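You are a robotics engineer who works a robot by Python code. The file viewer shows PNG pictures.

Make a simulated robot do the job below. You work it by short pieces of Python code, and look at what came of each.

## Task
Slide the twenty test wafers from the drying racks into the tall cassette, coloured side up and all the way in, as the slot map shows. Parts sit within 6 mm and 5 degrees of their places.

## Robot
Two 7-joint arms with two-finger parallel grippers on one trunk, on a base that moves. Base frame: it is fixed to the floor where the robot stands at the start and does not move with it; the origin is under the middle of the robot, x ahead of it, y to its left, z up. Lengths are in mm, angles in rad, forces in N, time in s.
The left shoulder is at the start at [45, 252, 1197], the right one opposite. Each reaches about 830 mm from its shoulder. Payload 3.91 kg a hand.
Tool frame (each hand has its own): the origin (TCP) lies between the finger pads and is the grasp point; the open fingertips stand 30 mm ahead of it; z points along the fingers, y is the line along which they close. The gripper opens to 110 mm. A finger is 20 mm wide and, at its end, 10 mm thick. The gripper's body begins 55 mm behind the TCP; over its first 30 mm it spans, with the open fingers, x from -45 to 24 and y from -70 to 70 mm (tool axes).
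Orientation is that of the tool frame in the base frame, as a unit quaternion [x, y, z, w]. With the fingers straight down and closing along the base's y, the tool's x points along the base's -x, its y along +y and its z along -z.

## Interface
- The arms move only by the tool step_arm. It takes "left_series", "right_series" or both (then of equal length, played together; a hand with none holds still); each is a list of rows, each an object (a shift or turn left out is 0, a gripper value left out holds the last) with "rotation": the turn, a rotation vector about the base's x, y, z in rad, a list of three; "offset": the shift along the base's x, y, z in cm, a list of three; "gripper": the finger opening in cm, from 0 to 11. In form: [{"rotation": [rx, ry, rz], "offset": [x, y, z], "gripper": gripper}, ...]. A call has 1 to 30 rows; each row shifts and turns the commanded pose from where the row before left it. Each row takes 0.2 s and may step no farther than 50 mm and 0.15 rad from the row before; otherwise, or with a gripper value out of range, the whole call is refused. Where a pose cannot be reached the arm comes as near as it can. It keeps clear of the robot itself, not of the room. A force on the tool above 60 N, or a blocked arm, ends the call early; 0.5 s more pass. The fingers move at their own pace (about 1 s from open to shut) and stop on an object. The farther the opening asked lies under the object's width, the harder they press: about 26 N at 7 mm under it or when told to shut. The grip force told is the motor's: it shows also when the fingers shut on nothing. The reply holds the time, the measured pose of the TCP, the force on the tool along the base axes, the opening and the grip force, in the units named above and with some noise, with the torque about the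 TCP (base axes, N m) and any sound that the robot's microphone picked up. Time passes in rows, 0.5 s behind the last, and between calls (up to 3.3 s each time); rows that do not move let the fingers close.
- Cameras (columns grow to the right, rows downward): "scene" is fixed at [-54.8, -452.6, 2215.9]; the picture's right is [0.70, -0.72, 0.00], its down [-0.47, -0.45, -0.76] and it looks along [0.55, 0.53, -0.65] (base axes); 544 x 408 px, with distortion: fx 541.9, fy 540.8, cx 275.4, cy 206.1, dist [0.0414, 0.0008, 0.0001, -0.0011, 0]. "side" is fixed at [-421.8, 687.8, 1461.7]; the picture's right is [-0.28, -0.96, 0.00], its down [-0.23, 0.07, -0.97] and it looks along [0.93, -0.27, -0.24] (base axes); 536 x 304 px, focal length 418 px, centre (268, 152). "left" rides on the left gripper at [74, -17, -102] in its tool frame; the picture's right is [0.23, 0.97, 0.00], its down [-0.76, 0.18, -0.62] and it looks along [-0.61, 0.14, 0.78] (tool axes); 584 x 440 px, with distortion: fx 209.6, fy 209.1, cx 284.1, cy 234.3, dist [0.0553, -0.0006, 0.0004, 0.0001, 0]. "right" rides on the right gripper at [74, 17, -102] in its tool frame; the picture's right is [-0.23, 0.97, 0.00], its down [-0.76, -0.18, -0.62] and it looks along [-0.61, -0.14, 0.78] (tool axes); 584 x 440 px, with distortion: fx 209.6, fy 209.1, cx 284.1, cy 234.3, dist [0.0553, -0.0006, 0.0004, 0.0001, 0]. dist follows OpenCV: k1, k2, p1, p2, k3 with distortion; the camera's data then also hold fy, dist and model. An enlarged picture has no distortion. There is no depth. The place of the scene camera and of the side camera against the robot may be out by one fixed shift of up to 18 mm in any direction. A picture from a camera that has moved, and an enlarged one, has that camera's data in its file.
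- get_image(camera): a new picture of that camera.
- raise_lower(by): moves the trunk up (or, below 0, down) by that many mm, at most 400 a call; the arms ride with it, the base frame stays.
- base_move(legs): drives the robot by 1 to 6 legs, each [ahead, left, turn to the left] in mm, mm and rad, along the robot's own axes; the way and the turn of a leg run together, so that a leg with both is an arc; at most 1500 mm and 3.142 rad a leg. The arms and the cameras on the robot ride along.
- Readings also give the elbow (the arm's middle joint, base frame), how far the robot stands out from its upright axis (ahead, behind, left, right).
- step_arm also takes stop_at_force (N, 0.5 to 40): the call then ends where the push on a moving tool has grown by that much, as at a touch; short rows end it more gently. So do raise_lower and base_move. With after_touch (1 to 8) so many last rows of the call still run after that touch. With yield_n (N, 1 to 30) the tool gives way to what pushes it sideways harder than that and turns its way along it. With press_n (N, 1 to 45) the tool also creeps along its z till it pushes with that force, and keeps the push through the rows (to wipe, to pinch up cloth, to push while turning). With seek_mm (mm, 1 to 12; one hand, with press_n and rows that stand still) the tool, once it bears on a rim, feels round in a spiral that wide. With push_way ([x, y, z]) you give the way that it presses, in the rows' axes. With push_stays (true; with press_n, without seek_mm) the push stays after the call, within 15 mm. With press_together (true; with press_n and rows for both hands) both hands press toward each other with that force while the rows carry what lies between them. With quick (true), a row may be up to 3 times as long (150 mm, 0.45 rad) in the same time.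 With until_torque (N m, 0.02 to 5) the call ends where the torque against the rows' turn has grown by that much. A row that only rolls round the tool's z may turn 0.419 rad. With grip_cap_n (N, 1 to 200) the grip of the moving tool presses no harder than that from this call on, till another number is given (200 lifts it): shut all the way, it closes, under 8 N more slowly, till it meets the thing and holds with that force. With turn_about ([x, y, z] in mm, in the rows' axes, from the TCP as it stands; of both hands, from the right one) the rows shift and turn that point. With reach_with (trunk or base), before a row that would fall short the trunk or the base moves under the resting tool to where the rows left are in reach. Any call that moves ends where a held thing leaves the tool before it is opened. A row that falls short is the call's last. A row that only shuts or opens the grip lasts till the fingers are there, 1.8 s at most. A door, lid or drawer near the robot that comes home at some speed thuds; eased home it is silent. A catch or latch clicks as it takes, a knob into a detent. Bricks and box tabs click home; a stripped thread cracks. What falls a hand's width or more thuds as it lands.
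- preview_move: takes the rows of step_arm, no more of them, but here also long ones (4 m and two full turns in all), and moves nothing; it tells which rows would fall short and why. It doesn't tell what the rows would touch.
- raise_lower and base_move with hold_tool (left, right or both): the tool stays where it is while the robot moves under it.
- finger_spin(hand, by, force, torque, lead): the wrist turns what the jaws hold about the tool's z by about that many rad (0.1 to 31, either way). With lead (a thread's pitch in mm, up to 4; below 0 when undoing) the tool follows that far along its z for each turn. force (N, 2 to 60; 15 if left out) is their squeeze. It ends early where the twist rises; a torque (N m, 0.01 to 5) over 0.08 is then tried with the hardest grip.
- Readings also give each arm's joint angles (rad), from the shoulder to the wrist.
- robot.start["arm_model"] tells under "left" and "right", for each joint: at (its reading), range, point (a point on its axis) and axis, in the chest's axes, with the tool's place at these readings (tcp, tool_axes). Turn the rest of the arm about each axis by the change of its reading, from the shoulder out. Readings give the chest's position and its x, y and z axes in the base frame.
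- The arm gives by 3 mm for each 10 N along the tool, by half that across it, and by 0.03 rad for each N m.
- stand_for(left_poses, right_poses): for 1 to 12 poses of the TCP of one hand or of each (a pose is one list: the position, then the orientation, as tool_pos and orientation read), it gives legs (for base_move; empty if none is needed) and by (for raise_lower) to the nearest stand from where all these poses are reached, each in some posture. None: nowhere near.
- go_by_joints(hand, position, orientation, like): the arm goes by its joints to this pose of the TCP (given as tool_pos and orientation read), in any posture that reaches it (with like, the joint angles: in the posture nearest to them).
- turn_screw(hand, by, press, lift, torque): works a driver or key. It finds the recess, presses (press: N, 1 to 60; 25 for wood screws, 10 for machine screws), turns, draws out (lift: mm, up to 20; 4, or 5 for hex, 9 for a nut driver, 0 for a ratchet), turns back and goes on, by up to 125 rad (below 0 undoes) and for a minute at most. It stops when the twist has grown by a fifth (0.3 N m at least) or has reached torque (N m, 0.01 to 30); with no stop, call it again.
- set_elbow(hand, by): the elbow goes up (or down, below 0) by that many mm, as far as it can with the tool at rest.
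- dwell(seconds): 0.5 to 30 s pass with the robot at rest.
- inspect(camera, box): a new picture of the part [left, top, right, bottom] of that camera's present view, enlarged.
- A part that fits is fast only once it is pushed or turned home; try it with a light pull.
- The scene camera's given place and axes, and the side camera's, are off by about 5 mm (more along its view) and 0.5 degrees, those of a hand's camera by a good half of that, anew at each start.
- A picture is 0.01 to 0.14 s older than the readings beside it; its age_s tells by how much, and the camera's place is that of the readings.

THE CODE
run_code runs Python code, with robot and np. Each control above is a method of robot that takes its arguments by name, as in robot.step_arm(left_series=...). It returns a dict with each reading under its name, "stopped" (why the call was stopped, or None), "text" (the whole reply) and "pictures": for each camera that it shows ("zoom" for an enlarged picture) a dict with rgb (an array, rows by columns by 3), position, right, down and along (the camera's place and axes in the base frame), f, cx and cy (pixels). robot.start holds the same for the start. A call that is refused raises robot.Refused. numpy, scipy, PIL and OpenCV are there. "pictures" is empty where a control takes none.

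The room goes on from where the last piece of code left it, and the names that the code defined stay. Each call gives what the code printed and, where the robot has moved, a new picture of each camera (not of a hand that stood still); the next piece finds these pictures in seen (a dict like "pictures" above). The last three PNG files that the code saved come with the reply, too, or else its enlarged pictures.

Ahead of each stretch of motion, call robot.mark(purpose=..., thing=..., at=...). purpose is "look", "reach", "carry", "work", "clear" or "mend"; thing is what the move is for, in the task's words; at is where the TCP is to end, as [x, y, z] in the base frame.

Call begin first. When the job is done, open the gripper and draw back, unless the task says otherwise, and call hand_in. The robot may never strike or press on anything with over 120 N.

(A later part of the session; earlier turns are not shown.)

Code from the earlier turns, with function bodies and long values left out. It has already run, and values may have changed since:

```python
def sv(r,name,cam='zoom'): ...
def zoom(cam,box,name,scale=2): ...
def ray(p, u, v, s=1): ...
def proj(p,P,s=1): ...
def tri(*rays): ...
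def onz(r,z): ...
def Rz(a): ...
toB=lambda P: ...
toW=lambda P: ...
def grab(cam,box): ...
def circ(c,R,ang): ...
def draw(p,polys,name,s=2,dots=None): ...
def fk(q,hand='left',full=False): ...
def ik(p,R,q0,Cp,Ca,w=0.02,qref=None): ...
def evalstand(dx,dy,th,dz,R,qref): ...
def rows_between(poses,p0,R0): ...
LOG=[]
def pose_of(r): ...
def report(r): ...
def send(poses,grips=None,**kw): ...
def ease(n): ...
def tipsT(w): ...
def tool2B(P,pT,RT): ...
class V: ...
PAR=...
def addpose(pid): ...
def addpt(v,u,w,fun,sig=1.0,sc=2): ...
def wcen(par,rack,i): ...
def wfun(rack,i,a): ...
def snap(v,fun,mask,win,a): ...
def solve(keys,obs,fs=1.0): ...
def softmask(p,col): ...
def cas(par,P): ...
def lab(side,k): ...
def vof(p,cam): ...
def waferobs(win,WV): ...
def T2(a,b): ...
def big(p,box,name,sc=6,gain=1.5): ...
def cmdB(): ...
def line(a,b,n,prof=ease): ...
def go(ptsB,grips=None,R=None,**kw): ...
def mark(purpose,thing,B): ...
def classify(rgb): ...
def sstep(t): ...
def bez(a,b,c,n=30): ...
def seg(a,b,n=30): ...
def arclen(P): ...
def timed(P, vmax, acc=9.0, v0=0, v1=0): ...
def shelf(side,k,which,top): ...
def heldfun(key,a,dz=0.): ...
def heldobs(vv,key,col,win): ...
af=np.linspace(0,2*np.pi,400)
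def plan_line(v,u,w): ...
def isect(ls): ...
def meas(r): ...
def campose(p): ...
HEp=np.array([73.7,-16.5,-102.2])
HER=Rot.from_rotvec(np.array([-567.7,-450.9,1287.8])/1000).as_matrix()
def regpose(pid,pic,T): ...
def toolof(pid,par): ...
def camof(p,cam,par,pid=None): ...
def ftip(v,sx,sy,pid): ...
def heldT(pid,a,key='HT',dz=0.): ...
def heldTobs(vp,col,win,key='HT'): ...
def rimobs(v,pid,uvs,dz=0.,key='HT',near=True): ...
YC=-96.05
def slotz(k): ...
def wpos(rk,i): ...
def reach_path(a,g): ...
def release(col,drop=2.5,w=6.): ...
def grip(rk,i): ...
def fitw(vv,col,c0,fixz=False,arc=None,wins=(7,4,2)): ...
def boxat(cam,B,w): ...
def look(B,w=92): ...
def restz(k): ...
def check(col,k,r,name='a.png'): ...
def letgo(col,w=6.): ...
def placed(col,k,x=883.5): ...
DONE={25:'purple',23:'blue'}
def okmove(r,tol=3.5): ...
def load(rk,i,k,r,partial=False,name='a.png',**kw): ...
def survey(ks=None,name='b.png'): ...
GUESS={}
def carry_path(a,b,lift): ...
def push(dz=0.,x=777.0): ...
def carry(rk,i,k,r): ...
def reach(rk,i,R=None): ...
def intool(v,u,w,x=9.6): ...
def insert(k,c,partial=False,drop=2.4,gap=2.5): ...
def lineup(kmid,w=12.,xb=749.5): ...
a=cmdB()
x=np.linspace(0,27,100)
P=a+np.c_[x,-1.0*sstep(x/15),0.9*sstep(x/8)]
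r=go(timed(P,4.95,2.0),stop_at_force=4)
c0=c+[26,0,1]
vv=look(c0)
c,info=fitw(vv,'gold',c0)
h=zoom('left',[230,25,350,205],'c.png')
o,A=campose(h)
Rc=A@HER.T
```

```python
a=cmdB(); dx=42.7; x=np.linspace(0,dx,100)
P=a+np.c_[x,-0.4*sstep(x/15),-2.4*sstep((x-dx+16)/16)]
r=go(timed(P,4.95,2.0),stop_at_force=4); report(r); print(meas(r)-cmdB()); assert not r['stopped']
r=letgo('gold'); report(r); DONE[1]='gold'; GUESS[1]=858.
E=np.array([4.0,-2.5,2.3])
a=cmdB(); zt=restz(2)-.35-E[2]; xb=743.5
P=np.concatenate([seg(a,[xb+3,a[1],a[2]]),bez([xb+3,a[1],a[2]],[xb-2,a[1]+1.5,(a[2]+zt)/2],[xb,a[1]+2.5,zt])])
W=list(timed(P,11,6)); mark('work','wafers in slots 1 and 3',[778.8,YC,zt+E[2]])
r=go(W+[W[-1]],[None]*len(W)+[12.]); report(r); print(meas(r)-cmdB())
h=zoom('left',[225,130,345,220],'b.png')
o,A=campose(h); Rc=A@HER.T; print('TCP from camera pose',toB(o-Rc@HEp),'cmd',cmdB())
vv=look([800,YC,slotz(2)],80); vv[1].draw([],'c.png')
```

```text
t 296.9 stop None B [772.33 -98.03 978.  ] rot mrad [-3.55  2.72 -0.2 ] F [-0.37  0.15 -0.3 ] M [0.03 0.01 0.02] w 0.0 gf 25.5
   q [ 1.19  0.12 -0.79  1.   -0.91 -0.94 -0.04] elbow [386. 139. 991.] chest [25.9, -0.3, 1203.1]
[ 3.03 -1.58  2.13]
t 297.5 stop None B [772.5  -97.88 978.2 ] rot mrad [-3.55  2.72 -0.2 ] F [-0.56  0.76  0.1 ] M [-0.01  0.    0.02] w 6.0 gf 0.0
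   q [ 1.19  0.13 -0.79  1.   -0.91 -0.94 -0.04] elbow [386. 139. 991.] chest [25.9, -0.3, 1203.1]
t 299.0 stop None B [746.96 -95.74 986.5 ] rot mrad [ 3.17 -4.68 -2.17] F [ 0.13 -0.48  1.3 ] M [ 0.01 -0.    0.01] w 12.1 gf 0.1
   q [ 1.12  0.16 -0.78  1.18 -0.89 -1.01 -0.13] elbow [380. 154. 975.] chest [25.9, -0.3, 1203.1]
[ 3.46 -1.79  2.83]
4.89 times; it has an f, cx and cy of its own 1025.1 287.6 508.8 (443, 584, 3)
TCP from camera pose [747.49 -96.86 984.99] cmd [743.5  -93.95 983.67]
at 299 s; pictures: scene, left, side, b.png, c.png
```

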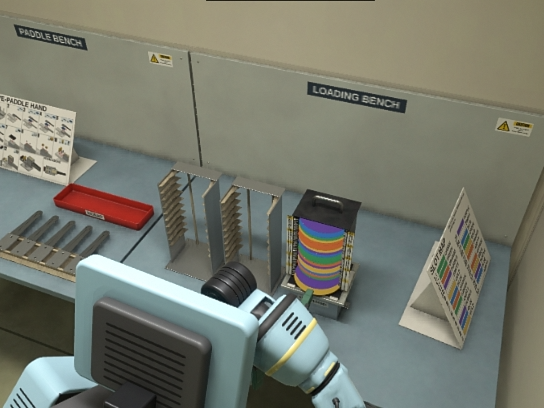

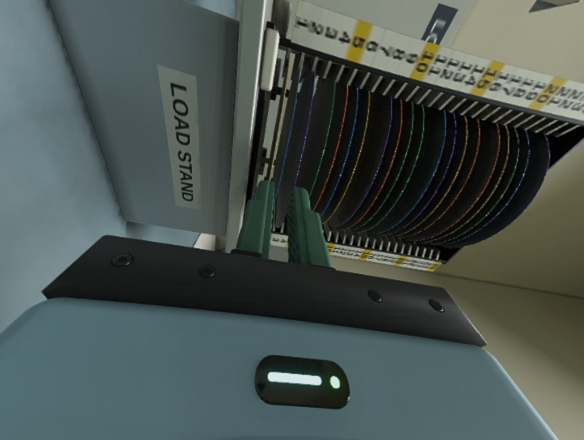

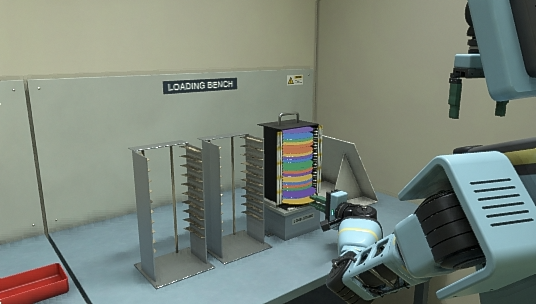

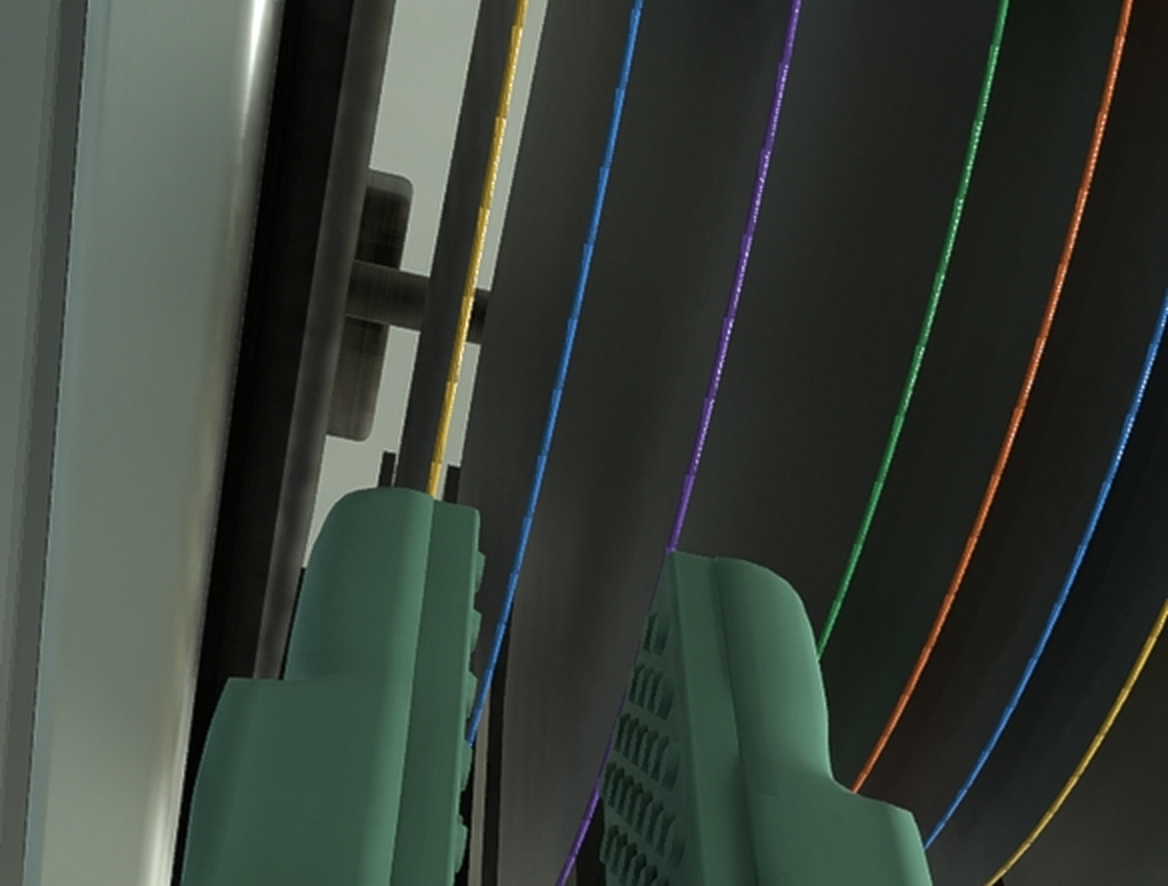

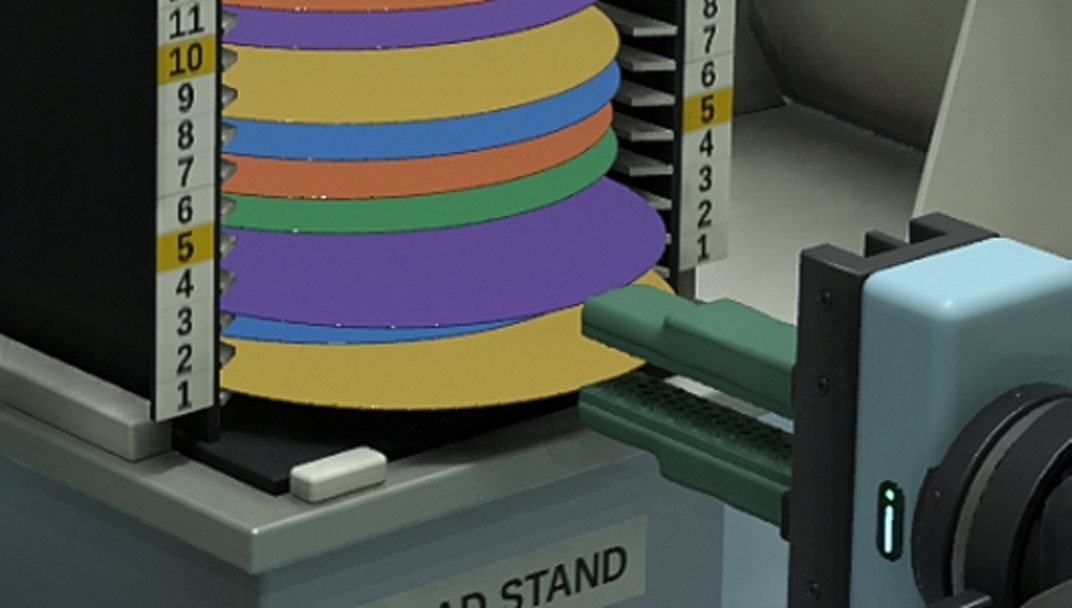

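```python
r=push(-0.6,775.0); report(r); print(meas(r)-cmdB())
survey([6,5,3,2,1]); h=zoom('left',[225,130,345,220],'a.png')
```

```text
t 301.7 stop None B [778.03 -96.97 986.  ] rot mrad [ 2.   -5.48 -1.  ] F [ 0.61 -0.35 -0.2 ] M [ 0.01 -0.03  0.01] w 12.1 gf 0.1
   q [ 1.2   0.13 -0.78  1.   -0.92 -0.92 -0.06] elbow [391. 138. 997.] chest [25.8, -0.3, 1203.1]
[ 3.03 -3.02  2.93]
6 orange [-0.47  1.14] [46, np.float64(0.9)]
5 green [-0.59 -1.08] [46, np.float64(0.8)]
3 purple [-0.22 -0.6 ] [38, np.float64(0.9)]
2 blue [-0.66 -0.41] [37, np.float64(0.9)]
1 gold [-0.98 -0.79] [36, np.float64(0.6)]
4.89 times; it has an f, cx and cy of its own 1025.1 287.6 508.8 (443, 584, 3)
at 302 s; pictures: scene, left, side, b.png, a.png
```

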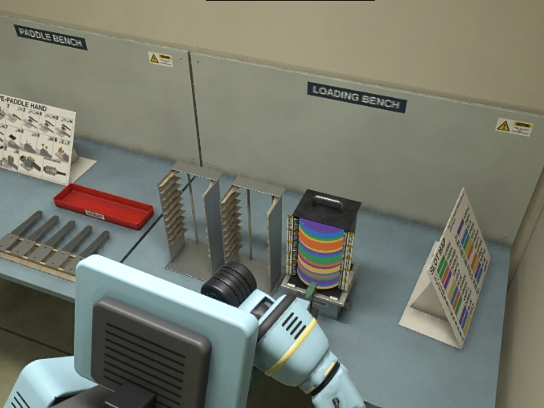

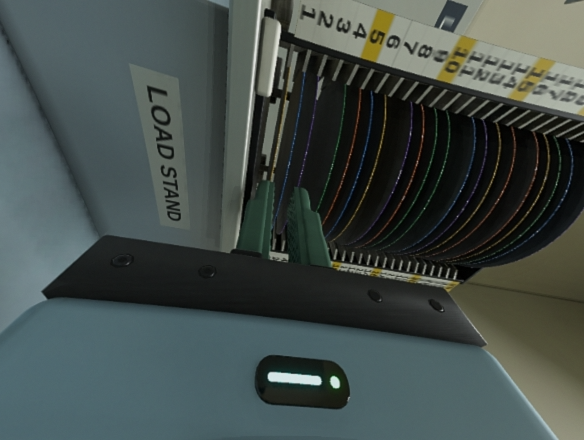

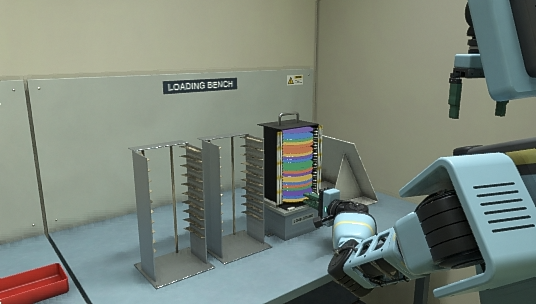

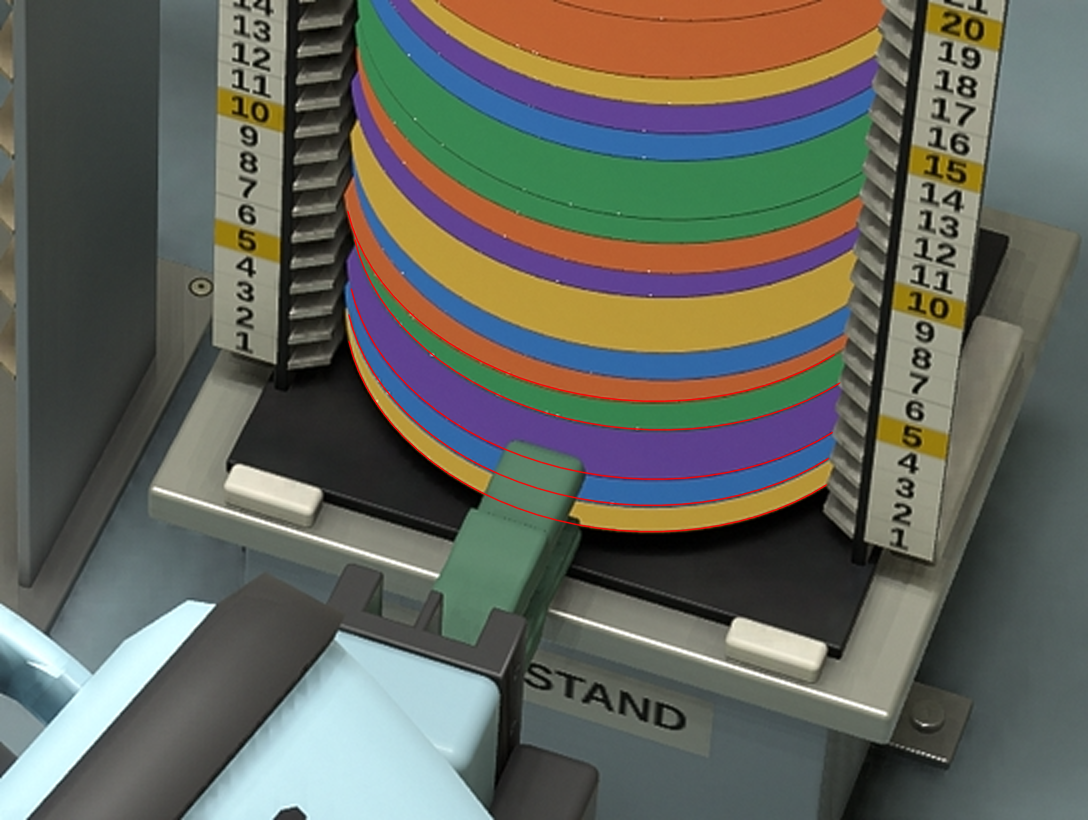

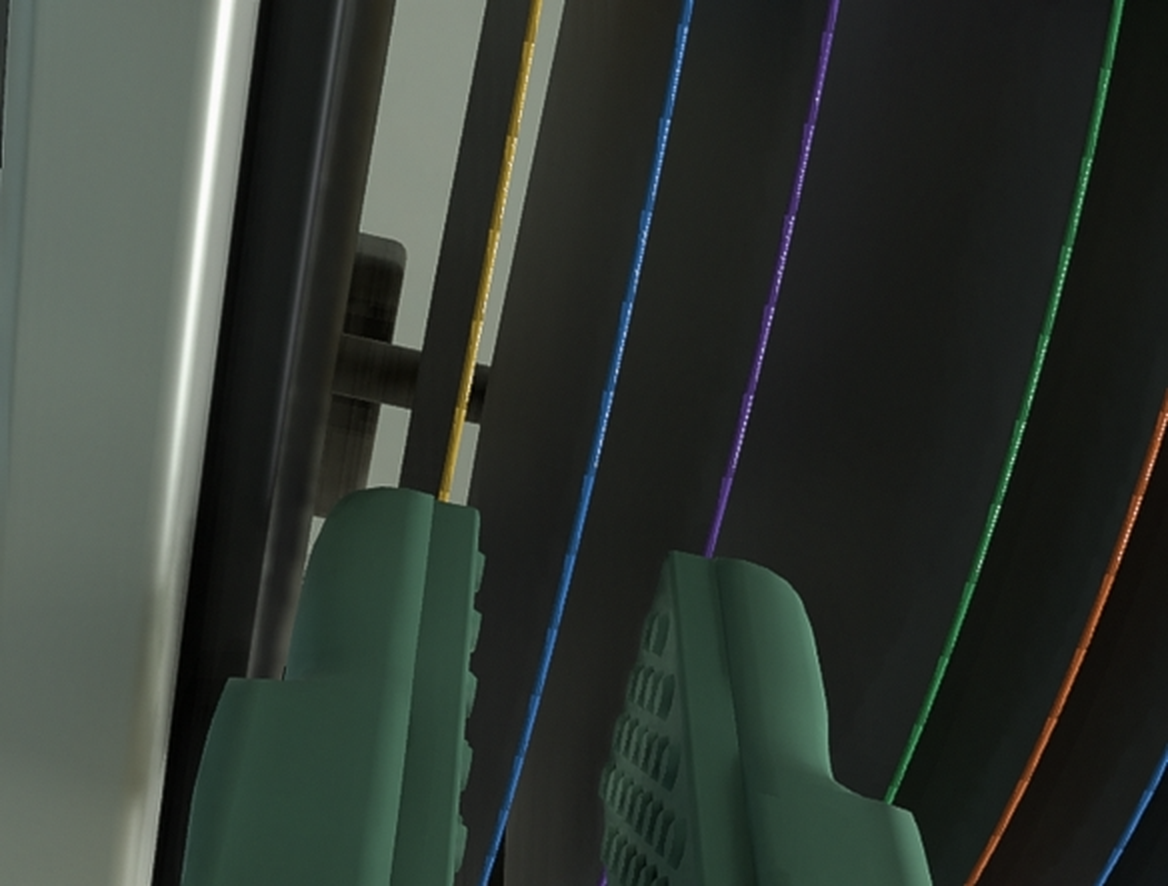

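```python
a=cmdB(); b=np.array([640,-70,1085.])
P=np.concatenate([seg(a,a-[30,0,0]),bez(a-[30,0,0],a-[100,0,0],b)])
W=timed(P,np.interp(arclen(P),[0,30,90],[12,16,32]),7)
mark('clear','cassette',b+E)
gr=[None if p[0]>690 else 110. for p in W]
r=go(W,gr); report(r)
survey([k for k in sorted(DONE,reverse=True) if k not in (20,13)])
h=zoom('left',[150,0,450,226],'a.png')
```

```text
t 304.5 stop None B [ 643.19  -71.37 1088.  ] rot mrad [ 1.17  0.79 -1.  ] F [ 0.39 -0.37 -0.4 ] M [ 0.01 -0.    0.  ] w 109.7 gf 0.0
   q [ 1.03  0.25 -0.76  1.81 -0.73 -1.35 -0.53] elbow [366. 192. 956.] chest [25.8, -0.3, 1203.1]
25 purple [-0.39  0.21] [46, np.float64(0.7)]
23 blue [-0.11  0.57] [46, np.float64(0.7)]
22 green [-0.48 -0.25] [46, np.float64(1.0)]
21 gold [-0.27  0.62] [46, np.float64(1.1)]
18 orange [-1.34  1.49] [46, np.float64(0.9)]
17 gold [-0.15  0.51] [46, np.float64(1.1)]
16 purple [-0.3  -0.32] [46, np.float64(0.9)]
15 blue [-0.15  0.49] [46, np.float64(0.7)]
12 green [ 0.38 -0.07] [46, np.float64(1.0)]
11 orange [-0.71 -1.16] [46, np.float64(0.9)]
10 purple [-0.12  0.36] [46, np.float64(1.0)]
8 gold [-0.71 -0.31] [46, np.float64(1.1)]
7 blue [-0.78 -0.99] [46, np.float64(0.9)]
6 orange [-0.48  1.25] [46, np.float64(0.9)]
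5 green [-0.65 -1.13] [46, np.float64(1.0)]
3 purple [-0.18 -0.52] [46, np.float64(0.6)]
2 blue [-0.63 -0.38] [46, np.float64(1.1)]
1 gold [-0.97 -0.92] [46, np.float64(0.8)]
2.00 times; it has an f, cx and cy of its own 419.2 262.5 443.4 (443, 584, 3)
at 305 s; pictures: scene, left, side, b.png, c.png, a.png
```

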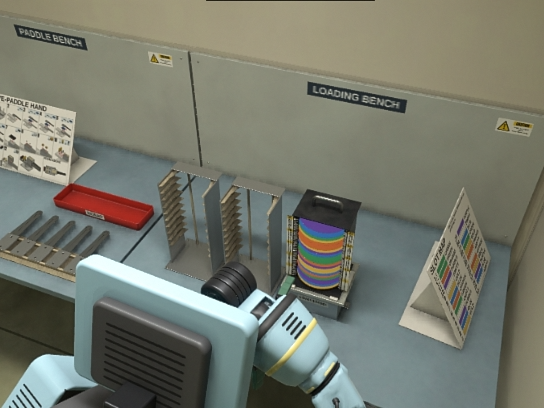

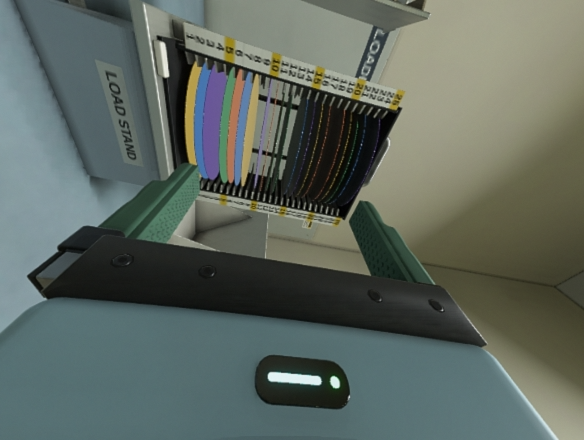

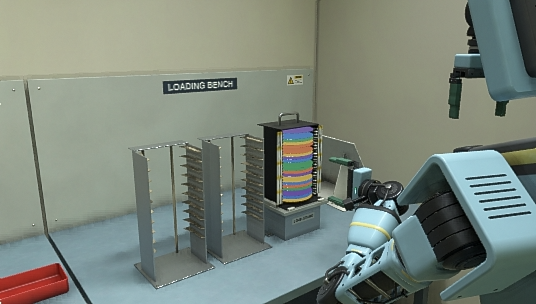

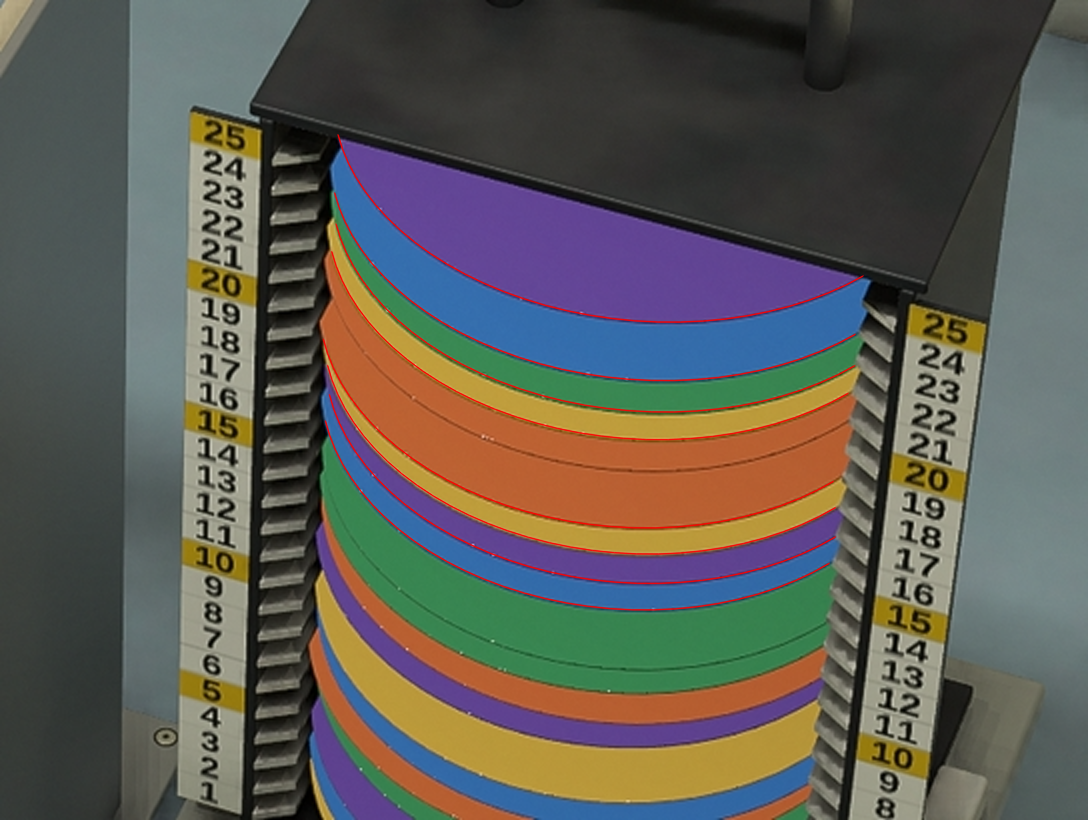

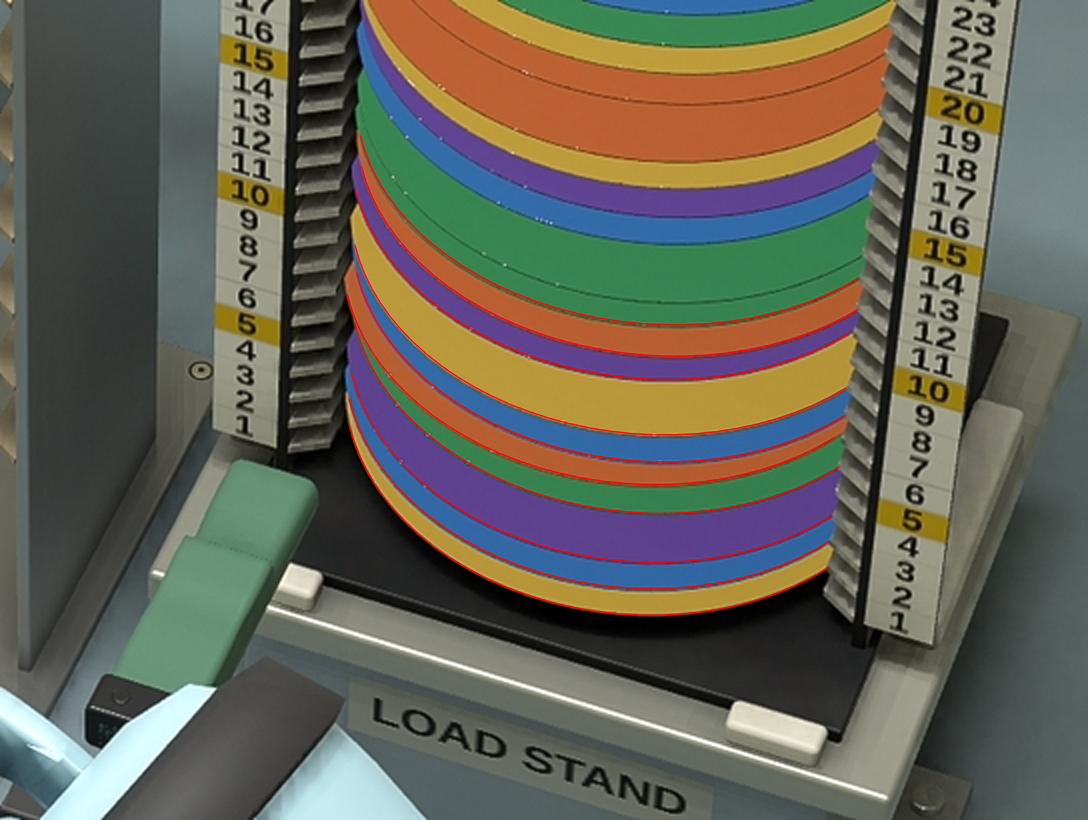

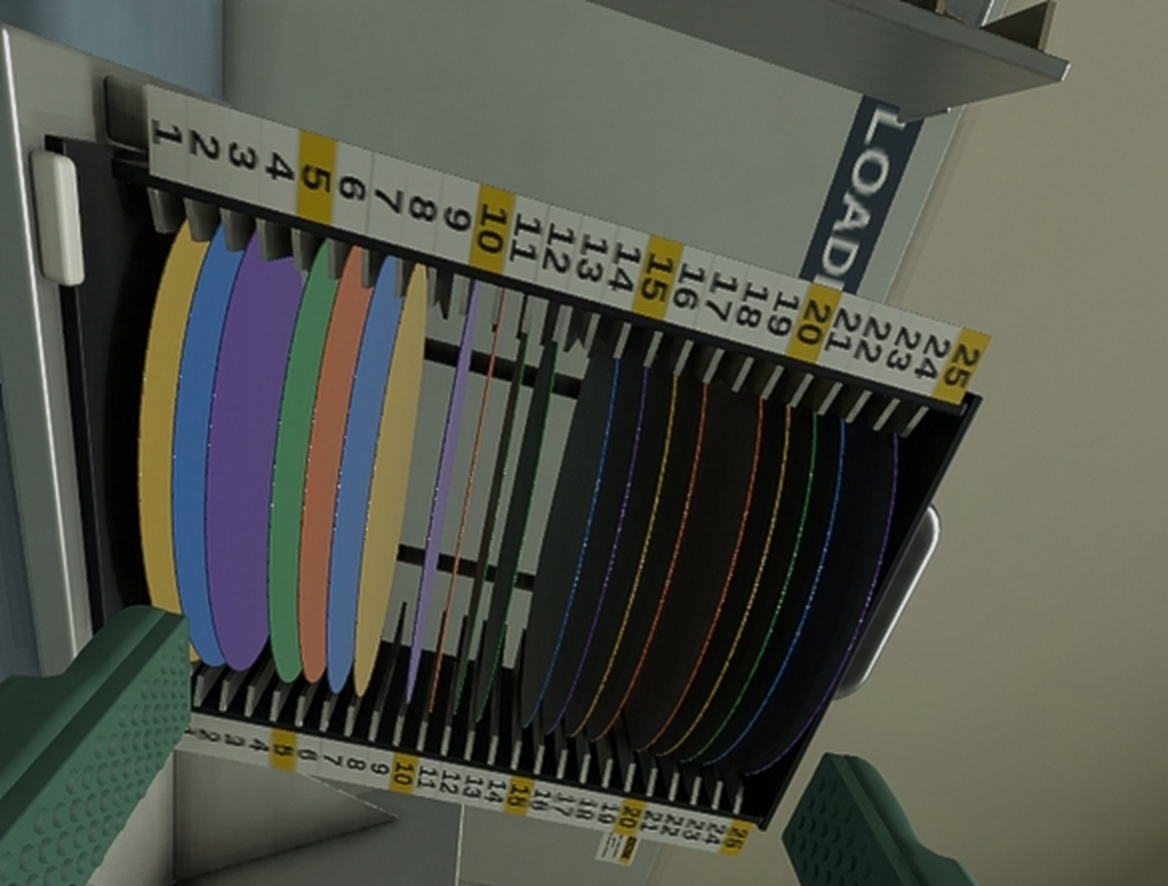

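Request:
hand_in()

```text
Handed in.
```

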